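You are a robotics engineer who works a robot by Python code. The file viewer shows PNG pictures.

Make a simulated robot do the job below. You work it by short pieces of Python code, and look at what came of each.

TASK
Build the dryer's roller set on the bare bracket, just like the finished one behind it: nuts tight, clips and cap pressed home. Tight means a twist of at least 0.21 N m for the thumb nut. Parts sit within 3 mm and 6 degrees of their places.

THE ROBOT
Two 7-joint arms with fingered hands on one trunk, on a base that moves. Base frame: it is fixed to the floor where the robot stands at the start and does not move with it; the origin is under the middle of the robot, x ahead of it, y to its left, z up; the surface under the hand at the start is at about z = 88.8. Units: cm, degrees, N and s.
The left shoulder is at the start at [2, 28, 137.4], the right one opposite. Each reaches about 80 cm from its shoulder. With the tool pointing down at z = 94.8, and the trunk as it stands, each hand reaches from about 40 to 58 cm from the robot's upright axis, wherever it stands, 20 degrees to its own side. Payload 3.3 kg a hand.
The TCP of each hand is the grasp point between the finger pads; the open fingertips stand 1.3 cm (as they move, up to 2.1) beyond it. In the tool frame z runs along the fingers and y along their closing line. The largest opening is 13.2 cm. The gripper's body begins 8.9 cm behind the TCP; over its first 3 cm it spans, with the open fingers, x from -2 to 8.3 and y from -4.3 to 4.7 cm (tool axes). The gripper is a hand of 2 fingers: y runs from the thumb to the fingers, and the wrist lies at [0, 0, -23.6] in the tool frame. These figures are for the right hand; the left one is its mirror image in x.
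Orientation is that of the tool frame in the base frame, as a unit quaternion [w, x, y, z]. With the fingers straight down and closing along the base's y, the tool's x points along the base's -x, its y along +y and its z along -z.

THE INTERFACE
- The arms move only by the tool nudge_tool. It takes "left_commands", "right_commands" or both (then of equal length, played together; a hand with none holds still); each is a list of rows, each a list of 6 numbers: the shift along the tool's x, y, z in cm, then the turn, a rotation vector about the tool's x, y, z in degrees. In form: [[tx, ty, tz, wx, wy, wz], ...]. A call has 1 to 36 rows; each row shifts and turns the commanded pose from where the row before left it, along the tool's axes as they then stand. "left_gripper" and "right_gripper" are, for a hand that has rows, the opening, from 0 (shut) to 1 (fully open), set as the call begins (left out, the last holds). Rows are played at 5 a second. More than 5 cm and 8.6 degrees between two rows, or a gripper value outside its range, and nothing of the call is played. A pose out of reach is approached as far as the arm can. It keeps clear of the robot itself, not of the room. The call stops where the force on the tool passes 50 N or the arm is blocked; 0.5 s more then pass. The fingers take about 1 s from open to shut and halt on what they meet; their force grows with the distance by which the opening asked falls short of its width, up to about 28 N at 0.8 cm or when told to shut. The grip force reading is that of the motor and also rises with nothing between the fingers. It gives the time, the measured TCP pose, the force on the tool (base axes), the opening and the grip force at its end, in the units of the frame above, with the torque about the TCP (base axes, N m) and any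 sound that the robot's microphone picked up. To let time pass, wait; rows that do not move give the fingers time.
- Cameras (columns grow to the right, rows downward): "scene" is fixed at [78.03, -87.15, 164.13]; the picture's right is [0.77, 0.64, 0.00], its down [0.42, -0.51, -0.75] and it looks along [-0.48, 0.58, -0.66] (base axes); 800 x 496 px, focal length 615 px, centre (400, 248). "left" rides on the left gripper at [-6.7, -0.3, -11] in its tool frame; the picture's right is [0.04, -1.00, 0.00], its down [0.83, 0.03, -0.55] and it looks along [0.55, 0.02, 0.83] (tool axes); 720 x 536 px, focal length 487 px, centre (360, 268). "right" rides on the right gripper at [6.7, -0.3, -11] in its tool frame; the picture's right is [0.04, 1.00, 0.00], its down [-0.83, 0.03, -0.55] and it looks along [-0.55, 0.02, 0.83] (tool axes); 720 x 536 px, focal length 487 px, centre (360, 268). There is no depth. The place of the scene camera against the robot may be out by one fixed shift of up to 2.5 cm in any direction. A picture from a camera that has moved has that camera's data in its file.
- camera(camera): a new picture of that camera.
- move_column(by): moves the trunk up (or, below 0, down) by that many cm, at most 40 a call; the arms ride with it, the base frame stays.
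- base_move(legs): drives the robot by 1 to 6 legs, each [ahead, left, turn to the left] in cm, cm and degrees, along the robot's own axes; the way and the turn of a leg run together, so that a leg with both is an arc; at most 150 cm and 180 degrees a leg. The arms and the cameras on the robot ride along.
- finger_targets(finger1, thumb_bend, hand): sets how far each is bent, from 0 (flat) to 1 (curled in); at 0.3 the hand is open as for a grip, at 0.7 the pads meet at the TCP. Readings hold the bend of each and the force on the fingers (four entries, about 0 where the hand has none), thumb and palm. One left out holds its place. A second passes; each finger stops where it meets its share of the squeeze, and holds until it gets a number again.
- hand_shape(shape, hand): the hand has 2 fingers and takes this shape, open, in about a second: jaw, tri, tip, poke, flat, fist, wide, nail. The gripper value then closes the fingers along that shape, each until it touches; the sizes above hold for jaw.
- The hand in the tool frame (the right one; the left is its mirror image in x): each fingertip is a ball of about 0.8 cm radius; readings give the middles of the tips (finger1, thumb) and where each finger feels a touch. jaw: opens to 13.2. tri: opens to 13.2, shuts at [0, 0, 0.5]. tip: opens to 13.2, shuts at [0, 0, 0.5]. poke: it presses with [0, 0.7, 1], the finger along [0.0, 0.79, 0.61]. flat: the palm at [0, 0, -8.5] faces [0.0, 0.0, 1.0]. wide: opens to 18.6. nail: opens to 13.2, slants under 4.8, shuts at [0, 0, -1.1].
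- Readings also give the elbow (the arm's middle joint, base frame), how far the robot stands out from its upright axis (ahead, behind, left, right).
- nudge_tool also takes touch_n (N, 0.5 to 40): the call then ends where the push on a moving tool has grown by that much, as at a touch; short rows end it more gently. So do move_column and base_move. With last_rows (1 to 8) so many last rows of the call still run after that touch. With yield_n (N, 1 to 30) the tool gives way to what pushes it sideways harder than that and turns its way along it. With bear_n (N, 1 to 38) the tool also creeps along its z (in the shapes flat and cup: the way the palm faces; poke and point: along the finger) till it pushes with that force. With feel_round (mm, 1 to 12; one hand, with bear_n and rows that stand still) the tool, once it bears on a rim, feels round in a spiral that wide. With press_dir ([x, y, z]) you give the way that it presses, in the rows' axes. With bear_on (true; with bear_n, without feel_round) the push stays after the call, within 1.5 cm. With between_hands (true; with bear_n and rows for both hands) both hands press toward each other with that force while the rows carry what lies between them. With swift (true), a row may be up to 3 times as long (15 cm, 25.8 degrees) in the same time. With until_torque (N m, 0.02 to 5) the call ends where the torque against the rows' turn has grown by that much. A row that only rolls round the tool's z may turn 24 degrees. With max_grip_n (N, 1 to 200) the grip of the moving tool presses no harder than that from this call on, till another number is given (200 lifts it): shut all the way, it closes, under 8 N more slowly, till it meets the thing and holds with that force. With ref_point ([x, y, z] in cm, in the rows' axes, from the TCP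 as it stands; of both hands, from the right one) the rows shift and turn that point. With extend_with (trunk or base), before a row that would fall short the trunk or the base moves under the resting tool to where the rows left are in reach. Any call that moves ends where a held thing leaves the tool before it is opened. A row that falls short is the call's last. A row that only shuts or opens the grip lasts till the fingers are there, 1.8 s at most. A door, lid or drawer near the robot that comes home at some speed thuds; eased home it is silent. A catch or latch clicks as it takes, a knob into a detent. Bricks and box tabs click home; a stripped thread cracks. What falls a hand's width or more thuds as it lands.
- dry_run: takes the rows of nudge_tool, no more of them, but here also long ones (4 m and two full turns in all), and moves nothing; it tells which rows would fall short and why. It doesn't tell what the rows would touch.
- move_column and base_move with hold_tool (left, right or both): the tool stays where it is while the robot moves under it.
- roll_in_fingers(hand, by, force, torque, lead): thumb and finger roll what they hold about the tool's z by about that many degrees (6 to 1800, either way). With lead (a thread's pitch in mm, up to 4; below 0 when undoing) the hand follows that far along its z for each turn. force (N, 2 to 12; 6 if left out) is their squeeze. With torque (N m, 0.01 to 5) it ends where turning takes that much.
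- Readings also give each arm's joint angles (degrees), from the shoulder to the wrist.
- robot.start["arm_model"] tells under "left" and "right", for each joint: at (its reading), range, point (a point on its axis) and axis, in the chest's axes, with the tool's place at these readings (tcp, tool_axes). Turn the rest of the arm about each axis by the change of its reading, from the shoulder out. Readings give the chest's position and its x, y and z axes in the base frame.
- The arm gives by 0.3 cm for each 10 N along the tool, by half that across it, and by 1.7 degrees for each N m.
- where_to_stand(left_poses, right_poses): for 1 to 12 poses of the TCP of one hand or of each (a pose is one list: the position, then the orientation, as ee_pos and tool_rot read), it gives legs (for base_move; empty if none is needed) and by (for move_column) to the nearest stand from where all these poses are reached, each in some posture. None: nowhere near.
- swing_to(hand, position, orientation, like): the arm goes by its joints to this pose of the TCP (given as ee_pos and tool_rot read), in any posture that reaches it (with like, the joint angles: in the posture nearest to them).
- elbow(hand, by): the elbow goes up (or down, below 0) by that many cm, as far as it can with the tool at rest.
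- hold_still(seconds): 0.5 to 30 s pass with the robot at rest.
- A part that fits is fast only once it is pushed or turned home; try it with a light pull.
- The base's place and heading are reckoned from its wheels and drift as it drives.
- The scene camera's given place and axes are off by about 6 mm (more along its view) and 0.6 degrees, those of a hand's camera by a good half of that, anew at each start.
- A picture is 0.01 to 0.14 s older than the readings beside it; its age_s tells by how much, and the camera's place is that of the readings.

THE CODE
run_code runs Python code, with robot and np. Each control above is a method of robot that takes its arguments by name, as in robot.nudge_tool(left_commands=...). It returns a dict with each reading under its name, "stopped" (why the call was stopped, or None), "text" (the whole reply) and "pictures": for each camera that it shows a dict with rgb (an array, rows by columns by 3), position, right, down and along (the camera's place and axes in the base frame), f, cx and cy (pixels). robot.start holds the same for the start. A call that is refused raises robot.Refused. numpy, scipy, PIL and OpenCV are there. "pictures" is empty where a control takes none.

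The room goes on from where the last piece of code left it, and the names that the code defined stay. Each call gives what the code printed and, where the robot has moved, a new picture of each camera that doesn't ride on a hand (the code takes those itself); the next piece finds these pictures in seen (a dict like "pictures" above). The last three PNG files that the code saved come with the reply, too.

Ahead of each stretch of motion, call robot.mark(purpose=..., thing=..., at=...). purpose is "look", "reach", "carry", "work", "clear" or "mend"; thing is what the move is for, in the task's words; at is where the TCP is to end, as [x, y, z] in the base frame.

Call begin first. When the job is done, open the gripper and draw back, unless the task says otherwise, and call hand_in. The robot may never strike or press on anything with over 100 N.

Request:
begin()

```text
The code runs in /workdir/runs/start0.
time: 0.0
left_ee_pos: [34.72, -1.9, 117.75]
left_tool_rot: [-0.001, 0.0, 1.0, 0.002]
left_force: [0.4, 0.5, -1.0]
left_wrist_torque: [-0.02, 0.02, -0.01]
left_width: 13.18
left_grasp_force: 0.1
left_shape: jaw
left_bend: [0.3, 0.3]
left_finger forces: [0.0, 0.0, 0.0, 0.1, 0.1, 0.1]
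left_fingertips: [[0.0, 7.37, 0.48], [-0.01, -7.48, 0.5]]
left_joint angles: [122.2, -15.0, -107.3, 78.9, -70.1, 35.2, -84.6]
left_elbow: [25.63, 18.1, 150.92]
right_ee_pos: [34.03, -41.07, 119.44]
right_tool_rot: [0.0, 0.0, 1.0, 0.001]
right_force: [-0.4, -0.4, 0.9]
right_wrist_torque: [-0.02, -0.02, -0.01]
right_width: 13.19
right_grasp_force: 0.0
right_shape: jaw
right_bend: [0.3, 0.3]
right_finger forces: [0.0, 0.0, 0.0, 0.0, 0.0, 0.0]
right_fingertips: [[-0.07, 7.36, 0.5], [0.04, -7.39, 0.44]]
right_joint angles: [-24.9, 137.9, 20.1, 113.2, -58.4, 32.8, 52.2]
right_elbow: [13.56, -46.88, 156.49]
trunk travel left (down, up): [-65.5, 10.6]
robot x, y, heading: [-0.05, -0.24, 0.0]
stands out: [43.8, 28.0, 34.1, 54.7]
chest position: [0.48, -0.18, 137.32]
chest axes: [[1.0, 0.0, -0.0051], [0.0, 1.0, 0.0021], [0.0051, -0.0021, 1.0]]
at 0 s; pictures: scene
```

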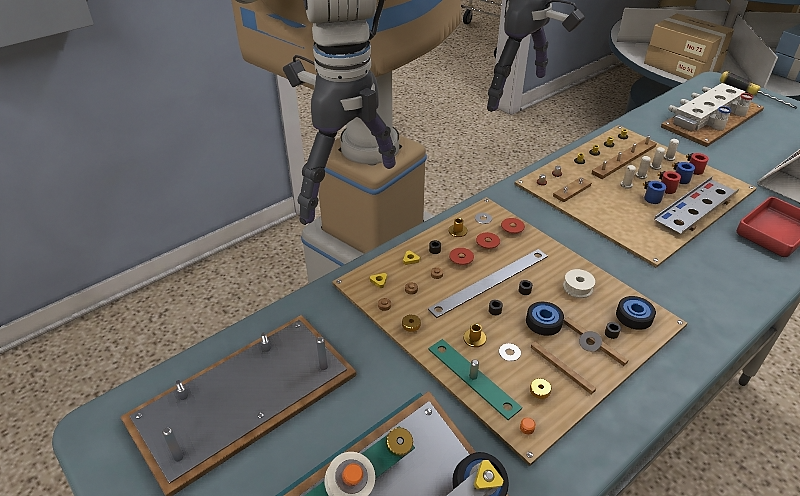

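```python
from PIL import Image
import json
print(robot.start.keys())
print(robot.start['arm_model'])
def save(p,name,scale=1):
    im=Image.fromarray(p['rgb'])
    if scale!=1: im=im.resize((int(im.width*scale),int(im.height*scale)),Image.LANCZOS)
    im.save(name)
P={}
for c in ['scene','left','right']:
    r=robot.camera(camera=c)
    p=r['pictures'][c]; P[c]=p
    print(c,{k:v for k,v in p.items() if k!='rgb'})
    save(p,c+'.png',2 if c=='scene' else 1.5)
print(r['text'])
```

```text
dict_keys(['stopped', 'text', 'time', 'left_ee_pos', 'left_tool_rot', 'left_force', 'left_wrist_torque', 'left_width', 'left_grasp_force', 'left_shape', 'left_bend', 'left_finger forces', 'left_fingertips', 'left_joint angles', 'left_elbow', 'right_ee_pos', 'right_tool_rot', 'right_force', 'right_wrist_torque', 'right_width', 'right_grasp_force', 'right_shape', 'right_bend', 'right_finger forces', 'right_fingertips', 'right_joint angles', 'right_elbow', 'trunk travel left (down, up)', 'robot x, y, heading', 'stands out', 'chest position', 'chest axes', 'pictures', 'arm_model'])
{'left': {'at': [122.24, -14.95, -107.27, 78.94, -70.13, 35.18, -84.62], 'range': [[-66.0, 170.0], [-23.0, 147.0], [-147.0, 147.0], [2.0, 144.0], [-84.0, 84.0], [-115.0, 115.0], [-172.0, 172.0]], 'point': [[1.55, 21.71, 0.05], [1.55, 28.31, 0.04], [8.68, 26.07, 4.57], [25.16, 18.22, 14.06], [29.6, -0.91, 10.28], [33.7, -1.31, 4.52], [33.74, -1.33, -0.98]], 'axis': [[0.0, -1.0, 0.0021], [-0.5362, 0.0018, 0.8441], [-0.8155, 0.2569, -0.5186], [0.5767, 0.2853, -0.7655], [-0.8097, 0.075, -0.582], [0.0939, 0.9956, -0.0024], [-0.007, 0.003, 1.0]], 'slides': [False, False, False, False, False, False, False], 'tcp': [33.87, -1.39, -19.11], 'tool_axes': [[-1.0, 0.0001, -0.007], [0.0001, 1.0, -0.003], [0.007, -0.003, -1.0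]]}, 'right': {'at': [-24.94, 137.93, 20.06, 113.23, -58.41, 32.76, 52.16], 'range': [[-66.0, 170.0], [-23.0, 147.0], [-147.0, 147.0], [2.0, 144.0], [-84.0, 84.0], [-115.0, 115.0], [-172.0, 172.0]], 'point': [[1.55, -21.12, 0.14], [1.55, -27.73, 0.15], [4.27, -33.57, 6.06], [13.29, -46.48, 19.3], [30.0, -38.09, 12.21], [33.07, -40.46, 6.29], [33.11, -40.48, 0.79]], 'axis': [[0.0, -1.0, 0.0021], [-0.9081, 0.0009, 0.4187], [0.3108, -0.6686, 0.6755], [-0.0479, 0.6988, 0.7137], [0.66, -0.5142, 0.5477], [0.6135, 0.7897, 0.002], [0.0075, -0.0033, -1.0]], 'slides': [False, False, False, False, False, False, False], 'tcp': [33.25, -40.54, -17.35], 'tool_axes': [[-1.0, 0.0001, -0.0075], [0.0001, 1.0, -0.0033], [0.0075, -0.0033, -1.0]]}}
scene {'position': array([ 78.03, -87.15, 164.13]), 'right': array([0.7707, 0.6372, 0.    ]), 'down': array([ 0.4217, -0.5101, -0.7497]), 'along': array([-0.4777,  0.5777, -0.6618]), 'f': 615.3, 'cx': 400.0, 'cy': 248.0, 'age_s': 0.03}
left {'position': array([ 41.22,  -2.23, 129.01]), 'right': array([-0.0398, -0.9992, -0.0022]), 'down': array([-0.8323,  0.032 ,  0.5534]), 'along': array([-0.5529,  0.0238, -0.8329]), 'f': 487.2, 'cx': 360.0, 'cy': 268.0, 'age_s': 0.02}
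right {'position': array([ 27.24, -41.33, 130.36]), 'right': array([-0.0408,  0.9992,  0.002 ]), 'down': array([0.8332, 0.0328, 0.5519]), 'along': array([ 0.5514,  0.0241, -0.8339]), 'f': 487.2, 'cx': 360.0, 'cy': 268.0, 'age_s': 0.03}
taken
at 0 s; pictures: scene.png, left.png, right.png
```

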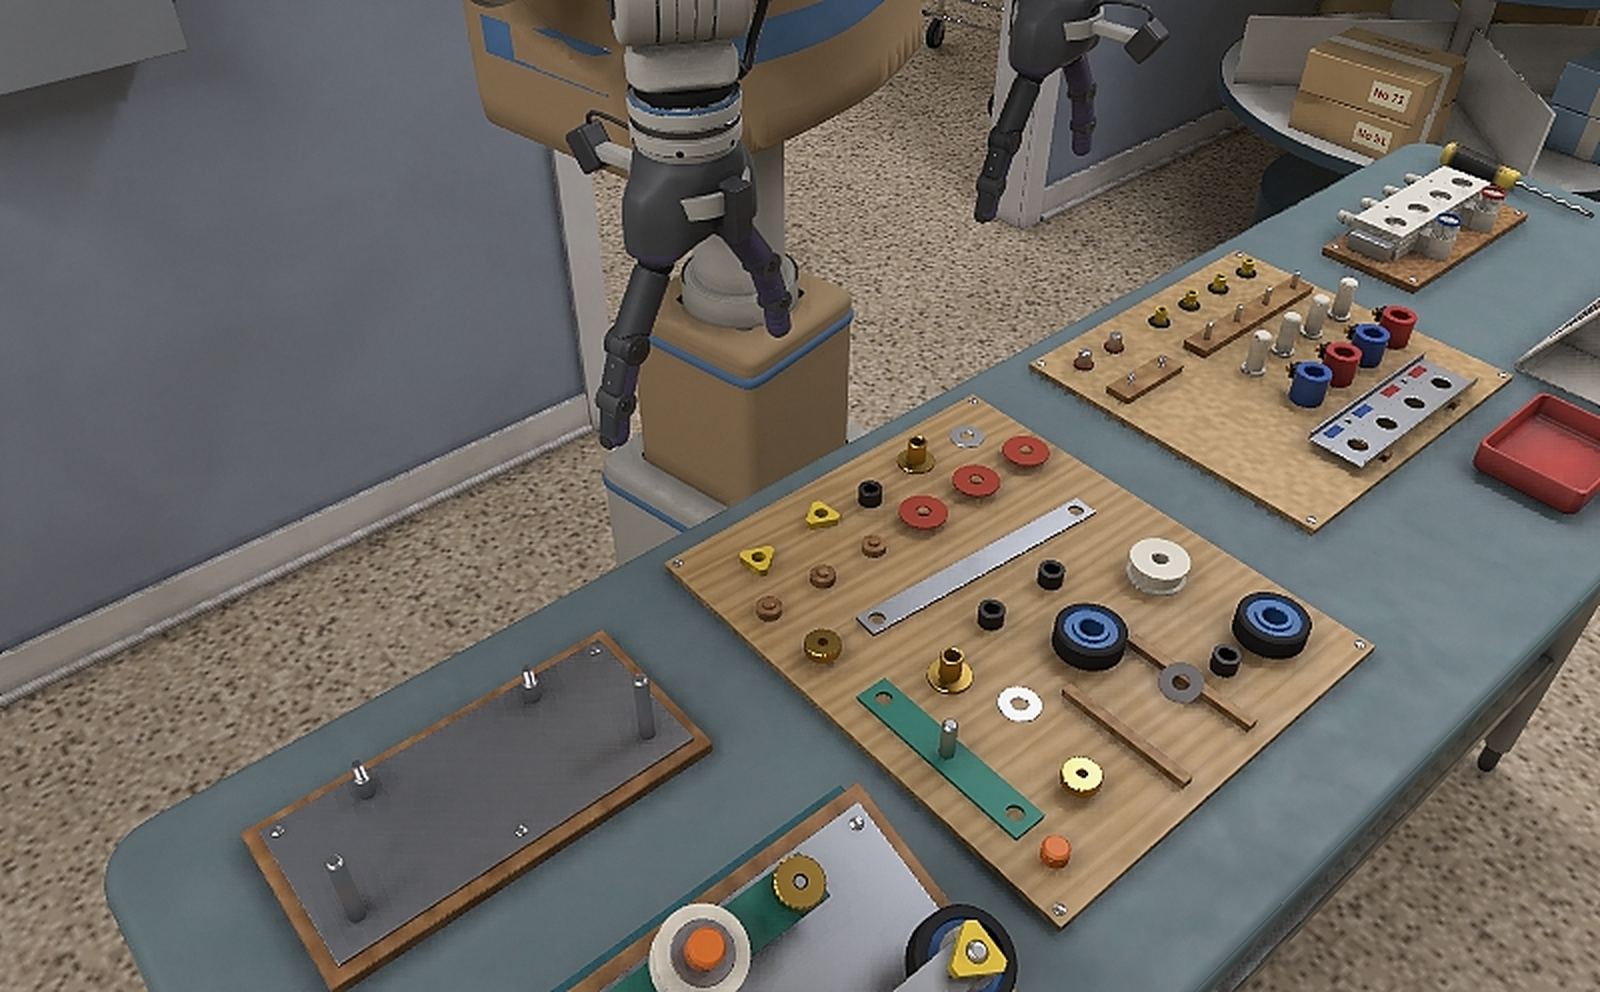

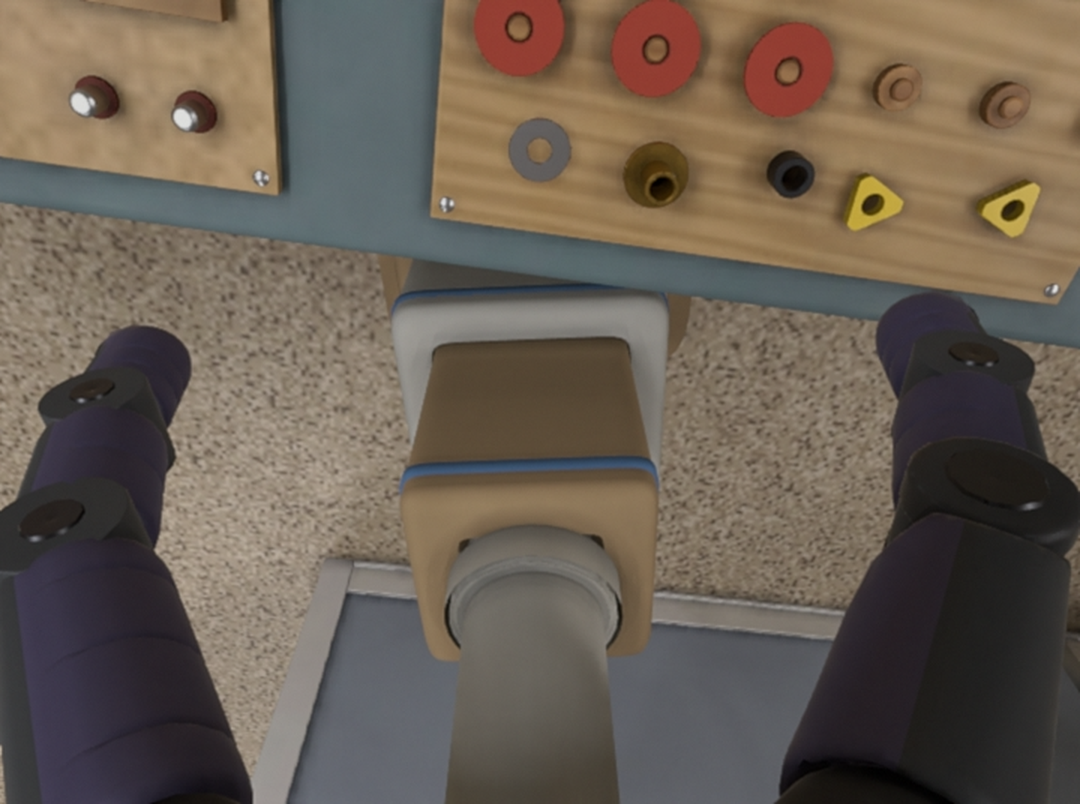

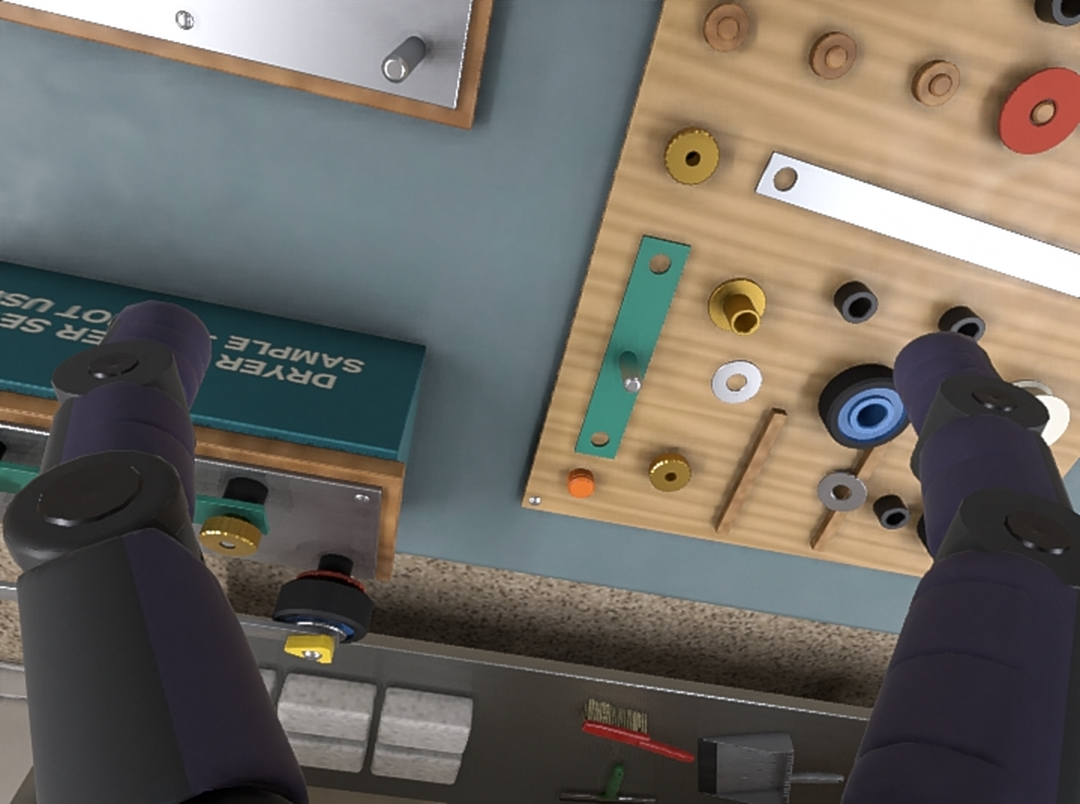

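```python
import numpy as np, cv2
from scipy.spatial.transform import Rotation as Rot
np.set_printoptions(precision=2,suppress=True,linewidth=150)
def ray(p,u,v):
    d=np.array(p['along'])+np.array(p['right'])*(u-p['cx'])/p['f']+np.array(p['down'])*(v-p['cy'])/p['f']
    return np.array(p['position']),d/np.linalg.norm(d)
def onz(p,u,v,z):
    o,d=ray(p,u,v); return o+d*(z-o[2])/d[2]
def proj(p,X):
    X=np.array(X,float)-p['position']; z=X@p['along']
    return np.array([p['cx']+p['f']*(X@p['right'])/z,p['cy']+p['f']*(X@p['down'])/z]).T
def tri(obs):
    A=np.zeros((3,3));b=np.zeros(3)
    for p,u,v in obs:
        o,d=ray(p,u,v);M=np.eye(3)-np.outer(d,d);A+=M;b+=M@o
    X=np.linalg.solve(A,b)
    return X,[np.round(proj(p,X)-[u,v],1) for p,u,v in obs]
def crop(p,box,name,s=4):
    im=Image.fromarray(p['rgb']).crop(box); im=im.resize((int(im.width*s),int(im.height*s)),Image.BICUBIC); im.save(name)
S=P['scene'];L0=P['left'];R0=P['right']
print('board screw near-right',tri([(S,339,281.5),(L0,1052/1.5,290/1.5)]))
print('board screw near-left',tri([(S,487,200.5),(L0,446/1.5,204/1.5)]))
print('board screw far-right',tri([(S,530,455),(R0,534/1.5,500/1.5)]))
print('brkt screw',tri([(S,260.5,415.5),(R0,185/1.5,19/1.5)]))
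print('brkt post top',tri([(S,320.5,340.5),(R0,394/1.5,68/1.5)]))
print('red3',tri([(S,461.5,256),(R0,1043/1.5,112/1.5),(L0,789/1.5,70/1.5)]))
print('sample screw',tri([(S,428,411.5),(R0,363/1.5,497/1.5)]))
print('sample tri',tri([(S,488.5,475.5),(R0,311/1.5,654/1.5)]))
print('sample nut',tri([(S,400,441),(R0,228/1.5,544/1.5)]))
for n,uv in dict(b1=(122,417),b2=(301,316),b3=(355,372),b4=(168,494)).items(): print(n,onz(S,*uv,90))
crop(S,(260,380,540,496),'a.png',5)
crop(S,(330,190,700,470),'b.png',4)
crop(R0,(100,290,300,460),'c.png',6)
```

```text
board screw near-right (array([ 20.04, -33.68,  86.83]), [array([1.4, 1.3]), array([0.7, 3.7])])
board screw near-left (array([26.82,  3.89, 86.38]), [array([1.8, 0.8]), array([1.8, 4.5])])
board screw far-right (array([ 63.87, -40.93,  87.6 ]), [array([ 5.6, -3.5]), array([-6.3, -4.9])])
brkt screw (array([ 31.54, -60.42,  87.66]), [array([8.4, 0.5]), array([-14.4, -12.3])])
brkt post top (array([ 32.44, -48.53,  94.26]), [array([ 7.8, -0.8]), array([-13.8, -12.5])])
red3 (array([ 34.16, -14.75,  88.89]), [array([ 5.9, -2.7]), array([-8.4, -9.5]), array([3.5, 1.2])])
sample screw (array([ 53.64, -50.77,  99.42]), [array([ 7.7, -3.2]), array([-10.3,  -7.4])])
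sample tri (array([ 64.38, -54.31, 101.66]), [array([ 7.3, -3.6]), array([-8. , -5.8])])
sample nut (array([ 54.74, -57.41, 102.22]), [array([ 8.9, -2.8]), array([-11.7,  -7.4])])
b1 [ 17.37 -74.36  90.  ]
b2 [ 22.77 -45.46  90.  ]
b3 [ 37.08 -48.09  90.  ]
b4 [ 31.8  -76.86  90.  ]
at 0 s; pictures: a.png, b.png, c.png
```

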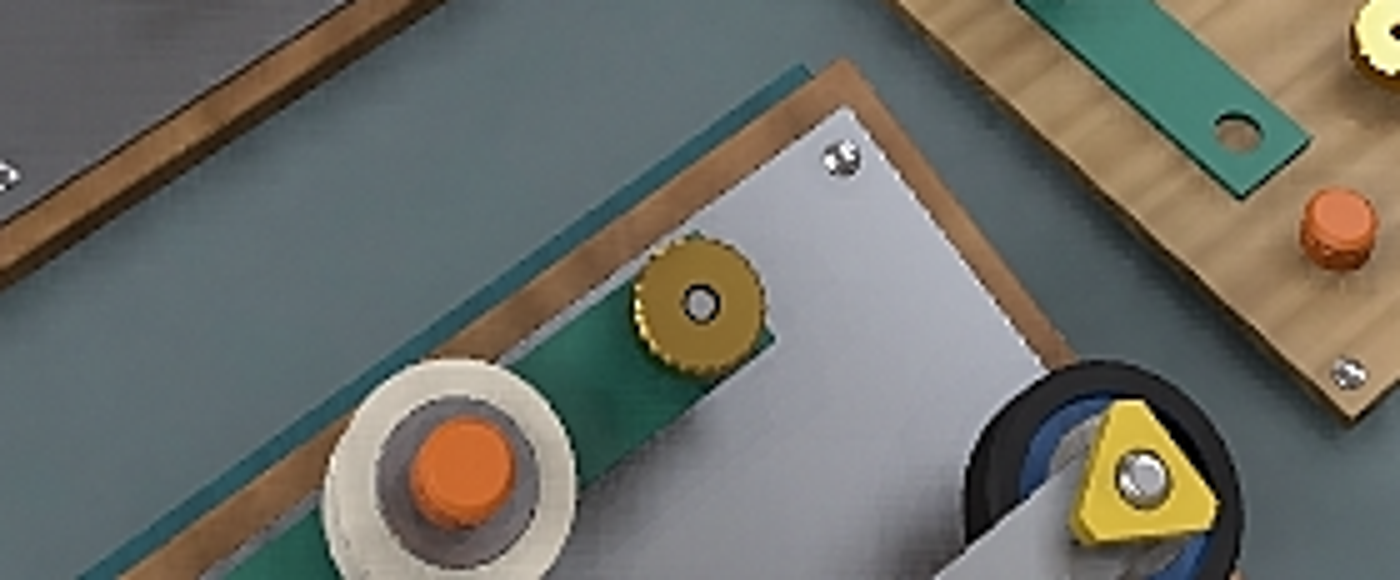

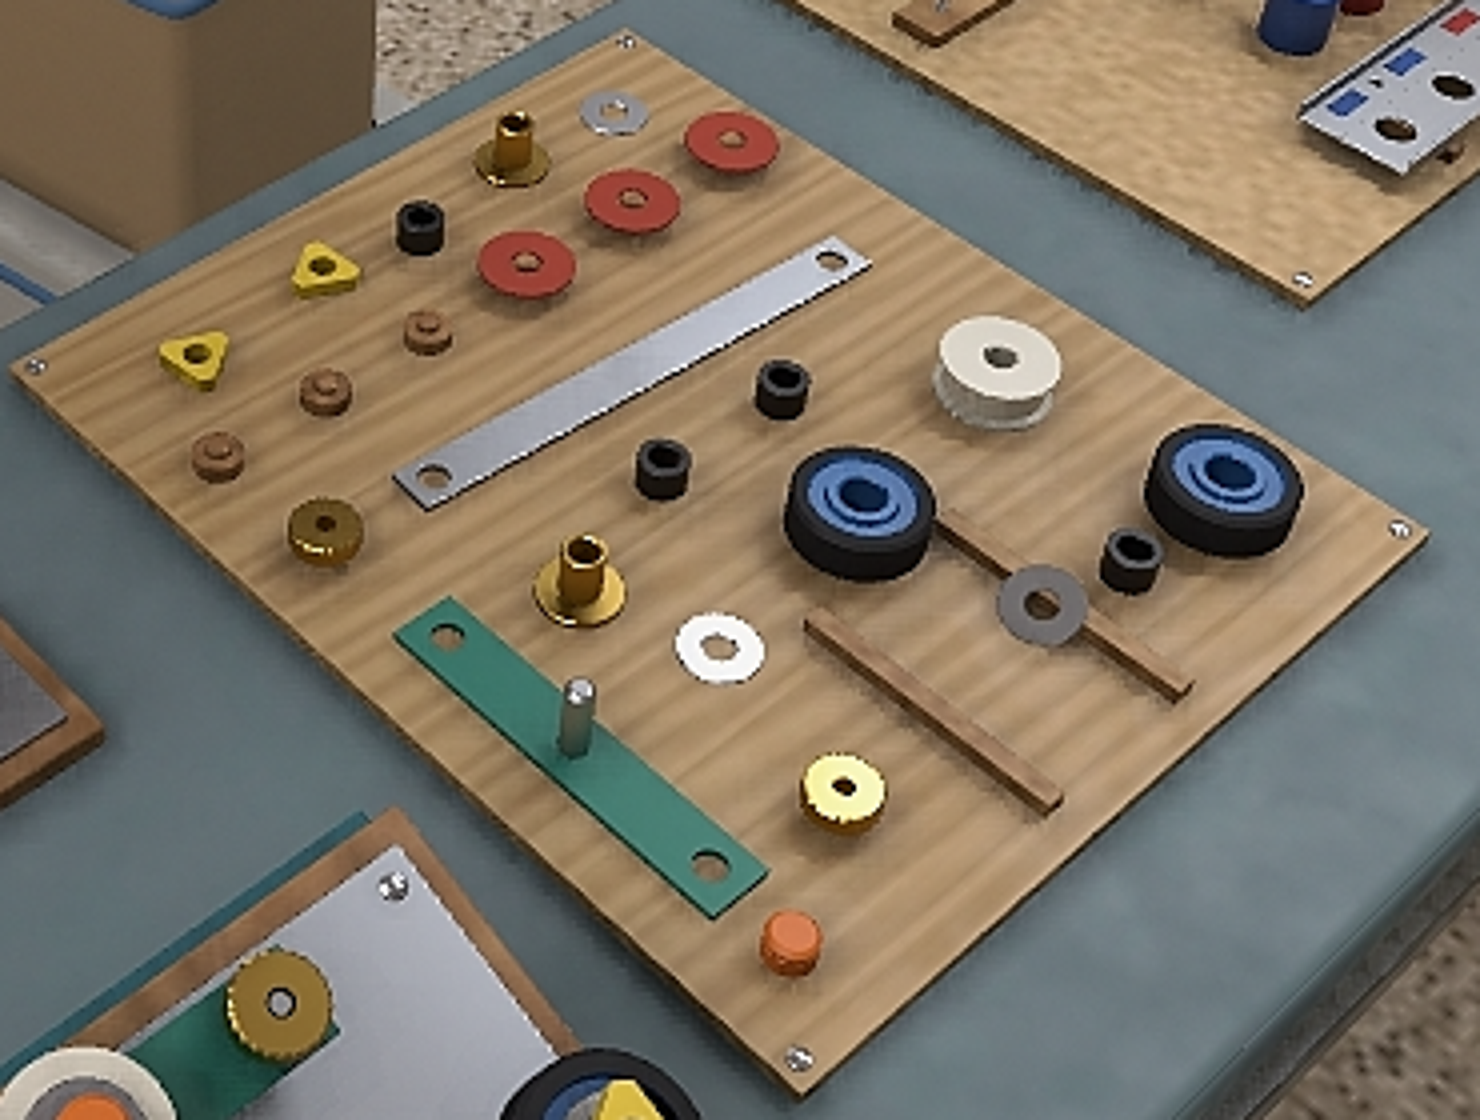

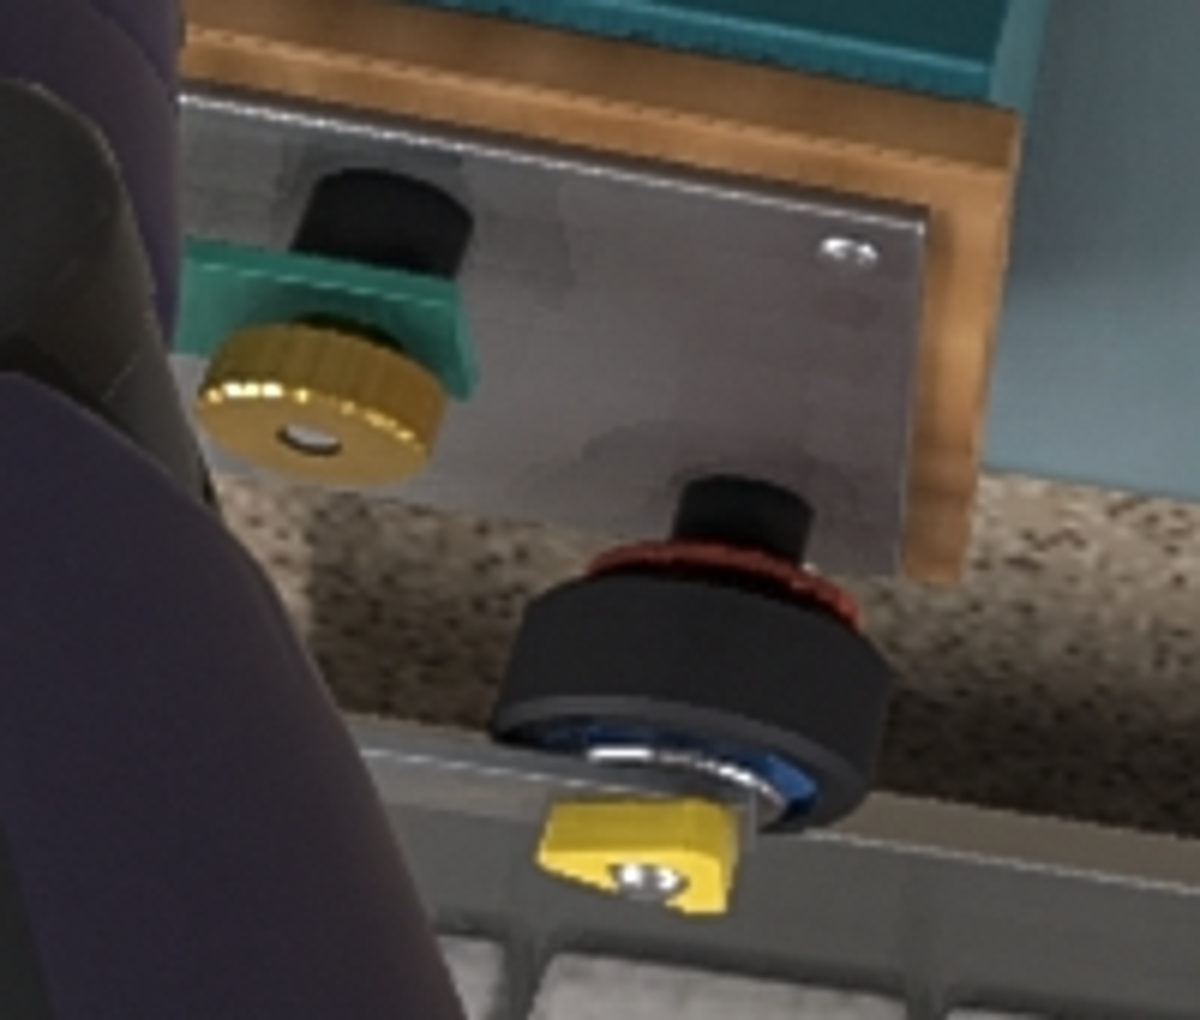

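```python
import time
from scipy.optimize import least_squares
def camadj(p,x):
    Rm=Rot.from_rotvec(np.radians(x[3:6])).as_matrix()
    q=dict(p); q['position']=np.array(p['position'])+x[:3]
    for k in('right','down','along'): q[k]=Rm@np.array(p[k])
    return q
obs=[ [('S',339,281.5),('L',1052/1.5,290/1.5)],
 [('S',486.7,200.5),('L',446/1.5,204/1.5)],
 [('S',529.7,454.7),('R',534/1.5,500/1.5)],
 [('S',260.5,415.5),('R',185/1.5,19/1.5)],
 [('S',320.5,340.5),('R',394/1.5,68/1.5)],
 [('S',461.7,255.7),('R',1043/1.5,112/1.5),('L',789/1.5,70/1.5)],
 [('S',436.7,271.3),('R',936/1.5,86/1.5),('L',900/1.5,90/1.5)],
 [('S',411.3,286),('R',833/1.5,58/1.5),('L',1008/1.5,107/1.5)],
 [('S',428.3,411.5),('R',363/1.5,497/1.5)],
 [('S',488.5,475.7),('R',311/1.5,654/1.5)],
 [('S',400.2,440.6),('R',228/1.5,544/1.5)],
 [('S',411.3,321),('R',693/1.5,158/1.5)],
 [('S',438,309),('R',785/1.5,179/1.5)],
 [('S',441.7,348.5),('R',660/1.5,263/1.5)],
 [('S',507.5,406),('R',600/1.5,439/1.5)],
 [('S',509.7,352),('R',736/1.5,382/1.5)],
 [('S',590.3,341),('R',842/1.5,491/1.5)],
 [('S',541,386.7),('R',669/1.5,473/1.5)],
 [('S',483.5,217.7),('L',540/1.5,150/1.5)],
 [('S',513,224.7),('L',519/1.5,27/1.5)],
 [('S',488,239.7),('L',656/1.5,48/1.5)],
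 [('S',410.5,256.5),('L',873/1.5,205/1.5)],
 [('S',379.2,278.5),('L',1012/1.5,210/1.5)],
]
base={'S':S,'L':L0,'R':R0}
def resid(x):
    C={'S':camadj(S,x[:6]),'L':camadj(L0,x[6:12]),'R':camadj(R0,x[12:18])}
    r=[]
    for o in obs:
        X,_=tri([(C[c],u,v) for c,u,v in o])
        for c,u,v in o: r+=list((proj(C[c],X)-[u,v])/0.7)
    r+=list(x[:3]/1.5)+list(x[3:6]/0.4)+list(x[6:9]/0.2)+list(x[9:12]/0.25)+list(x[12:15]/0.2)+list(x[15:18]/0.25)
    return np.array(r)
sol=least_squares(resid,np.zeros(18));x=sol.x;print(x.reshape(3,6),sol.cost)
C={'S':camadj(S,x[:6]),'L':camadj(L0,x[6:12]),'R':camadj(R0,x[12:18])}
for o in obs: print(o[0],*tri([(C[c],u,v) for c,u,v in o]))
Sc=C['S']
for X in([34.03,-41.07+7.4,118.94],[34.03,-41.07-7.4,118.94],[34.72,-1.9+7.4,117.25],[34.72,-1.9-7.4,117.25]): print(proj(Sc,X),proj(S,X))
```

```text
[[ 0.42  1.79 -1.77  0.59  0.37 -0.18]
 [ 0.16 -0.    0.05 -0.09 -0.18  0.16]
 [-0.17 -0.03 -0.02 -0.21  0.01  0.03]] 11.218342429764448
('S', 339, 281.5) [ 21.52 -32.51  88.35] [array([0. , 0.1]), array([0. , 0.1])]
('S', 486.7, 200.5) [28.19  3.62 88.38] [array([-0.2, -0.1]), array([-0.1, -0.3])]
('S', 529.7, 454.7) [ 63.9  -40.34  88.17] [array([-0.2,  0.2]), array([0.1, 0.1])]
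('S', 260.5, 415.5) [ 32.04 -59.23  88.79] [array([0.1, 0.1]), array([-0.3, -0.1])]
('S', 320.5, 340.5) [ 32.92 -47.69  94.9 ] [array([-0.1,  0. ]), array([0.2, 0.2])]
('S', 461.7, 255.7) [ 34.6  -14.39  89.37] [array([-0.1, -0.1]), array([-1. ,  0.7]), array([-0.5,  0.6])]
('S', 436.7, 271.3) [ 33.49 -20.33  89.12] [array([ 0., -0.]), array([ 0.3, -0.7]), array([ 0.4, -0.6])]
('S', 411.3, 286) [ 32.41 -26.08  89.16] [array([0.1, 0.2]), array([ 0.4, -0.3]), array([0.4, 0.1])]
('S', 428.3, 411.5) [ 53.95 -50.04  99.74] [array([ 0.1, -0. ]), array([-0.2, -0.1])]
('S', 488.5, 475.7) [ 64.53 -53.64 102.06] [array([-0.2,  0.1]), array([0.1, 0.1])]
('S', 400.2, 440.6) [ 54.97 -56.57 102.62] [array([0.1, 0. ]), array([-0.2, -0.1])]
('S', 411.3, 321) [ 37.64 -32.63  89.6 ] [array([ 0.1, -0. ]), array([-0.2, -0.2])]
('S', 438, 309) [ 38.83 -27.02  88.63] [array([ 0.2, -0.1]), array([-0.4, -0.3])]
('S', 441.7, 348.5) [ 44.24 -33.4   88.58] [array([-0.1,  0.1]), array([0.1, 0.1])]
('S', 507.5, 406) [ 57.67 -35.9   88.55] [array([-0.1,  0.1]), array([0., 0.])]
('S', 509.7, 352) [ 52.64 -27.11  88.34] [array([ 0., -0.]), array([-0.1, -0.1])]
('S', 590.3, 341) [ 61.37 -17.7   88.92] [array([ 0., -0.]), array([-0.1, -0.1])]
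('S', 541, 386.7) [ 59.88 -30.73  89.45] [array([-0.6,  0.4]), array([0.7, 0.5])]
('S', 483.5, 217.7) [31.02 -1.82 88.63] [array([-0.1, -0. ]), array([ 0. , -0.1])]
('S', 513, 224.7) [37.09 -1.03 89.48] [array([-0.1, -0. ]), array([ 0. , -0.1])]
('S', 488, 239.7) [35.88 -7.73 89.43] [array([0.1, 0.1]), array([0.2, 0.4])]
('S', 410.5, 256.5) [ 27.49 -20.2   89.12] [array([-0.1, -0. ]), array([-0. , -0.2])]
('S', 379.2, 278.5) [ 26.88 -28.05  89.06] [array([-0.,  0.]), array([ 0., -0.])]
[387.78 158.9 ] [401.25 158.09]
[305.2 212.4] [322.21 211.  ]
[541.26  71.51] [550.01  70.38]
[493.32 103.67] [503.26 102.72]
at 0 s; pictures: none, as the robot has not moved
```

```python
parts0=dict(clipA=(379.2,278.5,89.1),clipB=(410.5,256.5,89.1),sp1=(435,243,89.9),sp2=(495.7,304,89.9),sp3=(525.7,284,89.9),sp4=(613,327,89.9),
 bushA=(458.2,230,88.4),bushB=(475,338,88.4),w1=(483.5,217.7,88.4),w2=(509.7,352,88.4),w3=(590.3,341,88.9),red1=(513,224.7,89.4),red2=(488,239.7,89.4),red3=(461.7,255.7,89.4),
 stripA=(438,309,88.5),stripB=(538,255,88.5),armA=(441.7,348.5,88.5),armB=(507.5,406,88.5),nutA=(411.3,321,89.6),nutB=(541,386.7,89.6),cap=(528,424,89.6),
 pulley=(580,279,90.2),rolA=(545.5,313.5,90.4),rolB=(636.5,308,90.4),
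 postL=(323,367.5,88.8),postR=(177.5,457.5,88.8),studL=(265.5,349,88.8),studR=(182.5,396,88.8))
pos0={k:onz(Sc,*v) for k,v in parts0.items()}
for k,v in pos0.items(): print(k,v)
for uv in[(75,412),(200,349),(340,267),(500,184),(700,75)]: print('edge',onz(Sc,*uv,87.4))
# column corners
print('box front right top',tri([(Sc,374,192),(C['L'],654/1.5,470/1.5)]))
print('box front left top',tri([(Sc,425,157),(C['L'],404/1.5,478/1.5)]))
down=[0,0,1,0]
def ws(names):
    r=robot.where_to_stand(right_poses=[list(pos0[n][:2])+[zz]+down for n,zz in names]); print(r)
ws([('postL',92),('postR',92),('studL',92),('studR',92),('clipA',89),('w1',89),('red1',89),('rolB',89),('cap',89),('pulley',89),('sp4',89),('postR',100)])
ws([('postL',92),('postR',92),('studL',92),('studR',92),('clipA',89),('w1',89),('red1',89)])
ws([('postL',92),('postR',92),('studL',92),('studR',92),('rolB',89),('cap',89)])
```

```text
clipA [ 26.91 -28.09  89.1 ]
clipB [ 27.5  -20.19  89.1 ]
sp1 [ 29.19 -15.16  89.9 ]
sp2 [ 46.1  -21.18  89.9 ]
sp3 [ 47.46 -13.98  89.9 ]
sp4 [ 63.05 -13.7   89.9 ]
bushA [29.27 -7.83 88.4 ]
bushB [ 46.94 -28.22  88.4 ]
w1 [30.88 -1.56 88.4 ]
w2 [ 52.66 -27.17  88.4 ]
w3 [ 61.36 -17.69  88.9 ]
red1 [37.05 -0.94 89.4 ]
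red2 [35.83 -7.7  89.4 ]
red3 [ 34.65 -14.45  89.4 ]
stripA [ 38.74 -26.97  88.5 ]
stripB [44.7 -4.6 88.5]
armA [ 44.21 -33.34  88.5 ]
armB [ 57.66 -35.86  88.5 ]
nutA [ 37.63 -32.65  89.6 ]
nutB [ 59.94 -30.73  89.6 ]
cap [ 61.66 -37.3   89.6 ]
pulley [54.09 -7.35 90.2 ]
rolA [ 53.6  -18.35  90.4 ]
rolB [64.32 -7.95 90.4 ]
postL [ 32.83 -47.77  88.8 ]
postR [ 28.55 -70.42  88.8 ]
studL [ 23.49 -50.86  88.8 ]
studR [ 20.92 -64.18  88.8 ]
edge [ 10.31 -75.15  87.4 ]
edge [ 14.52 -56.72  87.4 ]
edge [ 18.3  -28.98  87.4 ]
edge [26.48 11.55 87.4 ]
edge [40.87 91.78 87.4 ]
box front right top (array([ 8.9 , -9.01, 88.75]), [array([-0.3, -0.4]), array([-0.1, -0.9])])
box front left top (array([ 8.4 ,  8.8 , 88.25]), [array([-0.3, -0.3]), array([-0.1, -0.8])])
{'stopped': None, 'text': 'legs: [[0.0, -15.0, 0.0], [0.0, 0.0, 60.0]]\nby: 0.0', 'legs': [[0.0, -15.0, 0.0], [0.0, 0.0, 60.0]], 'by': 0.0, 'pictures': {}}
{'stopped': None, 'text': 'legs: [[0.0, -7.5, 0.0], [0.0, 0.0, 30.0]]\nby: 0.0', 'legs': [[0.0, -7.5, 0.0], [0.0, 0.0, 30.0]], 'by': 0.0, 'pictures': {}}
{'stopped': None, 'text': 'legs: [[7.5, 0.0, 0.0], [0.0, 0.0, 30.0]]\nby: -20.0', 'legs': [[7.5, 0.0, 0.0], [0.0, 0.0, 30.0]], 'by': -20.0, 'pictures': {}}
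at 0 s; pictures: scene
```

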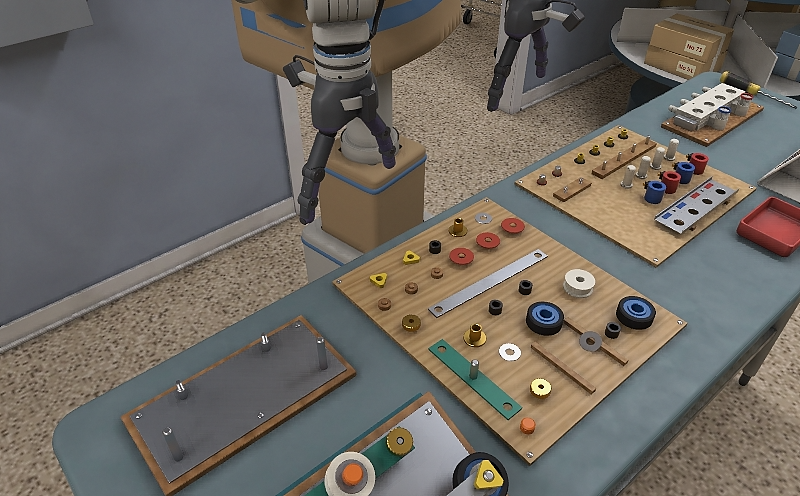

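```python
def q2R(q): return Rot.from_quat([q[1],q[2],q[3],q[0]]).as_matrix()
def R2q(M):
    q=Rot.from_matrix(M).as_quat(); return [q[3],q[0],q[1],q[2]]
def Rz(a): return Rot.from_euler('z',a,degrees=True).as_matrix()
def Ry(a): return Rot.from_euler('y',a,degrees=True).as_matrix()
def Rx(a): return Rot.from_euler('x',a,degrees=True).as_matrix()
RD=np.diag([-1.,1,-1])
def Rdown(yaw=0,tilt=0): return Rz(yaw)@Ry(-tilt)@RD   # tilt>0: fingers point ahead
AM=robot.start['arm_model']['right']
AX=np.array(AM['axis']);AX/=np.linalg.norm(AX,axis=1)[:,None];PT=np.array(AM['point']);Q0=np.array(AM['at']);RNG=np.array(AM['range'])
T0=np.array(AM['tcp']);RT0=np.array(AM['tool_axes']).T
def rodr(a,t):
    K=np.array([[0,-a[2],a[1]],[a[2],0,-a[0]],[-a[1],a[0],0]]);return np.eye(3)+np.sin(t)*K+(1-np.cos(t))*K@K
def fk(q):
    Rm=np.eye(3);t=np.zeros(3);pts=[];axs=[]
    for i in range(7):
        pts.append(Rm@PT[i]+t);axs.append(Rm@AX[i])
        Ri=rodr(AX[i],np.radians(q[i]-Q0[i])); t=Rm@(PT[i]-Ri@PT[i])+t; Rm=Rm@Ri
    return Rm@T0+t,Rm@RT0,np.array(pts),np.array(axs)
MID=RNG.mean(1);HALF=(RNG[:,1]-RNG[:,0])/2
def ik(pos,Rm,q,iters=80):
    q=np.array(q,float)
    for it in range(iters):
        p,Rr,pts,axs=fk(q)
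        e=np.r_[pos-p,30*Rot.from_matrix(Rm@Rr.T).as_rotvec()]
        J=np.vstack([np.cross(axs,p-pts).T,30*axs.T])
        Jp=J.T@np.linalg.inv(J@J.T+1.0*np.eye(6))
        g=-((q-MID)/HALF)**7*0.3
        dq=Jp@e+(np.eye(7)-np.linalg.pinv(J)@J)@g
        dq*=min(1,0.25/np.abs(dq).max())
        q=np.clip(q+np.degrees(dq),RNG[:,0],RNG[:,1])
    return q,np.linalg.norm(e),np.minimum(q-RNG[:,0],RNG[:,1]-q).min()
def rowto(p0,R0_,p1,R1):
    return list(R0_.T@(np.array(p1)-p0))+list(np.degrees(Rot.from_matrix(R0_.T@R1).as_rotvec()))
st=robot.start
pc=np.array(st['right_ee_pos']);Rc=q2R(st['right_tool_rot'])
for n in['clipA','clipB','sp1','w1','red1','sp2','rolA','rolB','cap','postL','postR','studL','studR']:
    tp=np.r_[pos0[n][:2],90]
    r=robot.dry_run(right_commands=[rowto(pc,Rc,tp,Rdown(0))])
    q,e,m=ik(tp-np.array(st['chest position']),Rdown(0),Q0)
    print(n,r['text'].replace('\n',' | ')[:260],'\n    ',q,round(e,2),round(m))
```

```text
clipA right hand would fall short: row 1 (row 1: joint 1, 2 at its end (1 is at the shoulder); short by 8.9 cm and 0.0 degrees; another posture of the arm reaches the last pose; with extend_with the robot looks for a place from which the rows are in reach) | right f 
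     [-66.   147.    29.03 121.2  -33.7  -19.67  78.33] 17.76 0
clipB right hand would fall short: row 1 (row 1: joint 1, 2 at its end (1 is at the shoulder); short by 13.9 cm and 0.0 degrees; another posture of the arm reaches the last pose; with extend_with the robot looks for a place from which the rows are in reach) | right  
     [-66.   147.    37.81 121.75 -39.03 -20.    92.18] 23.2 0
sp1 right hand would fall short: row 1 (row 1: joint 1, 2 at its end (1 is at the shoulder); short by 17.7 cm and 0.0 degrees; another posture of the arm reaches the last pose; with extend_with the robot looks for a place from which the rows are in reach) | right  
     [-66.   147.    42.36 118.59 -41.06 -17.22  97.84] 27.16 0
w1 right hand would fall short: row 1 (row 1: joint 1, 2 at its end (1 is at the shoulder); short by 28.8 cm and 0.0 degrees; the last pose is in reach with the trunk moved by -55.0 cm; with extend_with the robot looks for a place from which the rows are in reach 
     [-66.   147.    51.28 114.21 -45.12 -14.77 113.26] 39.68 0
red1 right hand would fall short: row 1 (row 1: joint 1, 2 at its end (1 is at the shoulder); short by 30.4 cm and 0.0 degrees; no clear posture reaches the last pose from here; it does with the base 10.0 cm ahead and 0.0 to the left; it does with the tool turned b 
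     [-66.   147.    50.38 102.69 -42.88  -6.46 104.29] 40.72 0
sp2 right hand would fall short: row 1 (row 1: joint 1, 2 at its end (1 is at the shoulder); short by 18.7 cm and 0.0 degrees; another posture of the arm reaches the last pose; with extend_with the robot looks for a place from which the rows are in reach) | right  
     [-66.   147.    36.77  82.14 -34.57  11.05  72.51] 28.39 0
rolA right hand would fall short: row 1 (row 1: joint 1, 2 at its end (1 is at the shoulder); short by 24.6 cm and 0.0 degrees; the last pose is in reach with the trunk moved by -5.0 cm; with extend_with the robot looks for a place from which the rows are in reach) 
     [-66.   147.    35.    67.25 -31.63  21.09  72.26] 36.27 0
rolB right hand would fall short: row 1 (row 1: joint 1, 2 at its end (1 is at the shoulder); short by 37.5 cm and 0.0 degrees; no clear posture reaches the last pose from here; it does with the base 20.0 cm ahead and 0.0 to the left and the trunk moved by -15.0; w 
     [-66.   147.    31.53  52.88 -24.87  29.6   83.05] 52.77 0
cap right hand would fall short: row 1 (row 1: joint 1, 2 at its end (1 is at the shoulder); short by 23.3 cm and 0.0 degrees; no clear posture reaches the last pose from here; it does with the base 10.0 cm ahead and 0.0 to the left and the trunk moved by -15.0; w 
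     [-66.   147.    10.33  36.37  -4.47  47.06  71.27] 40.63 0
postL right hand would fall short: row 1 (row 1: joint 1 at its end (1 is at the shoulder); short by 5.0 cm and 0.0 degrees; another posture of the arm reaches the last pose; with extend_with the robot looks for a place from which the rows are in reach) | right fing 
     [-66.   136.2    8.73  91.97 -17.86   7.79  46.04] 11.98 0
postR right hand would fall short: row 1 (row 1: joint 1 at its end (1 is at the shoulder); short by 8.8 cm and 0.0 degrees; another posture of the arm reaches the last pose; with extend_with the robot looks for a place from which the rows are in reach) | right fing 
     [-66.   119.1   -0.62  50.7   -1.18  40.24  28.35] 23.01 0
studL right hand would fall short: row 1 (row 1: joint 1 at its end (1 is at the shoulder); short by 1.6 cm and 0.0 degrees; another posture of the arm reaches the last pose; with extend_with the robot looks for a place from which the rows are in reach) | right fing 
     [-66.   121.36   1.67 102.78 -17.83  -2.24  33.89] 5.31 0
studR right hand would fall short: row 1 (row 1: joint 1 at its end (1 is at the shoulder); short by 1.3 cm and 0.0 degrees; another posture of the arm reaches the last pose; with extend_with the robot looks for a place from which the rows are in reach) | right fing 
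     [-66.   110.86  -2.02  77.45 -15.04  18.4   16.73] 6.9 0
at 0 s; pictures: scene
```

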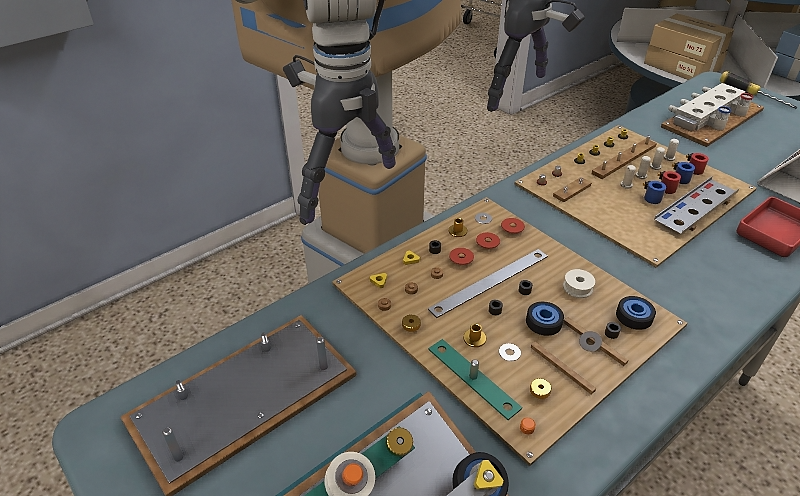

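```python
rng=np.random.default_rng(0)
ch=np.array(st['chest position'])
for n in['clipA','sp1','sp2','postL','postR','studR']:
    tp=np.r_[pos0[n][:2],90]-ch
    sols=[]
    for k in range(14):
        q,e,m=ik(tp,Rdown(0),rng.uniform(RNG[:,0],RNG[:,1]),120)
        if e<0.1: sols.append((round(m),q.round()))
    sols.sort(key=lambda s:-s[0]); print(n); 
    for s in sols[:3]: print('   ',s, fk(s[1])[2][3]+ch)
p,Rr,pts,axs=fk(np.array([0,0,0,2,0,0,0.])); print(p,pts,axs,Rr)
def onplane(p,u,v,n,d):
    o,r=ray(p,u,v); return o+r*(d-o@n)/(r@n)
for uv in[(400,68),(440,45),(458,20),(243,60),(270,72)]:
    print(uv,[onplane(Sc,*uv,np.array([1,0,0.]),xx) for xx in(-10,0,8,12)])
crop(S,(220,0,480,300),'a.png',4)
```

```text
clipA
    (18, array([  69.,   44., -107.,  113.,  -66.,  -26.,   65.])) [ 23.07 -46.22 128.63]
    (18, array([  69.,   44., -107.,  113.,  -66.,  -26.,   65.])) [ 23.07 -46.22 128.63]
    (18, array([  69.,   44., -107.,  113.,  -66.,  -26.,   65.])) [ 23.07 -46.22 128.63]
sp1
    (18, array([  74.,   16., -112.,  101.,  -66.,  -19.,   83.])) [ 29.37 -33.44 128.64]
    (18, array([  74.,   16., -112.,  101.,  -66.,  -19.,   83.])) [ 29.37 -33.44 128.64]
    (18, array([  74.,   16., -112.,  101.,  -66.,  -19.,   83.])) [ 29.37 -33.44 128.64]
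sp2
    (17, array([  73.,    9., -104.,   44.,  -67.,    0.,   37.])) [ 29.78 -29.78 128.38]
    (17, array([  73.,    9., -104.,   44.,  -67.,    0.,   37.])) [ 29.78 -29.78 128.38]
    (17, array([  73.,    9., -104.,   44.,  -67.,    0.,   37.])) [ 29.78 -29.78 128.38]
postL
    (22, array([ 64.,  63., -94.,  82., -62.,  -8.,  18.])) [ 16.11 -52.59 130.5 ]
    (22, array([ 63.,  63., -93.,  82., -62.,  -8.,  18.])) [ 16.01 -52.59 130.29]
    (22, array([ 63.,  63., -93.,  82., -62.,  -8.,  18.])) [ 16.01 -52.59 130.29]
postR
    (19, array([  33.,   47.,   40.,   21.,  -26.,  -74., -123.])) [ 13.99 -50.48 123.2 ]
    (19, array([  33.,   47.,   40.,   21.,  -26.,  -74., -123.])) [ 13.99 -50.48 123.2 ]
    (10, array([  60.,   53., -137.,   15.,  -29.,   53.,    4.])) [ 17.54 -50.04 126.25]
studR
    (33, array([ 41.,  82., -81.,  70., -51.,   7., -10.])) [  6.85 -56.37 132.69]
    (28, array([ 20.,  81., -54.,  69., -56.,   3., -15.])) [  5.94 -56.33 131.71]
    (27, array([ 18.,  80., -51.,  68., -57.,   3., -15.])) [  5.97 -56.22 131.23]
[  3.57 -27.91 -79.55] [[  1.55 -21.12   0.14]
 [  1.55 -27.73   0.15]
 [  1.58 -27.76  -8.59]
 [  4.48 -27.79 -28.96]
 [  2.4  -27.84 -48.85]
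 [  2.67 -27.85 -55.92]
 [  2.88 -27.86 -61.42]] [[ 0.   -1.    0.  ]
 [-1.    0.   -0.  ]
 [ 0.   -0.   -1.  ]
 [ 0.   -1.    0.  ]
 [-1.   -0.   -0.04]
 [ 0.   -1.    0.  ]
 [ 0.04 -0.   -1.  ]] [[ 0.    1.    0.04]
 [ 1.    0.   -0.  ]
 [-0.    0.04 -1.  ]]
(400, 68) [array([-10.  ,  22.48,  98.98]), array([  0.  ,  10.29, 106.15]), array([  8.  ,   0.53, 111.88]), array([ 12.  ,  -4.34, 114.74])]
(440, 45) [array([-10.  ,  38.46,  99.54]), array([  0.  ,  24.46, 106.64]), array([  8.  ,  13.26, 112.32]), array([ 12.  ,   7.66, 115.16])]
(458, 20) [array([-10.  ,  45.88, 103.75]), array([  0.  ,  31.04, 110.38]), array([  8.  ,  19.17, 115.68]), array([ 12.  ,  13.24, 118.33])]
(243, 60) [array([-10.  , -21.78, 115.99]), array([  0.  , -28.97, 121.23]), array([  8.  , -34.72, 125.42]), array([ 12.  , -37.59, 127.52])]
(270, 72) [array([-10.  , -16.18, 111.72]), array([  0.  , -24.01, 117.45]), array([  8.  , -30.26, 122.03]), array([ 12.  , -33.39, 124.32])]
at 0 s; pictures: a.png
```

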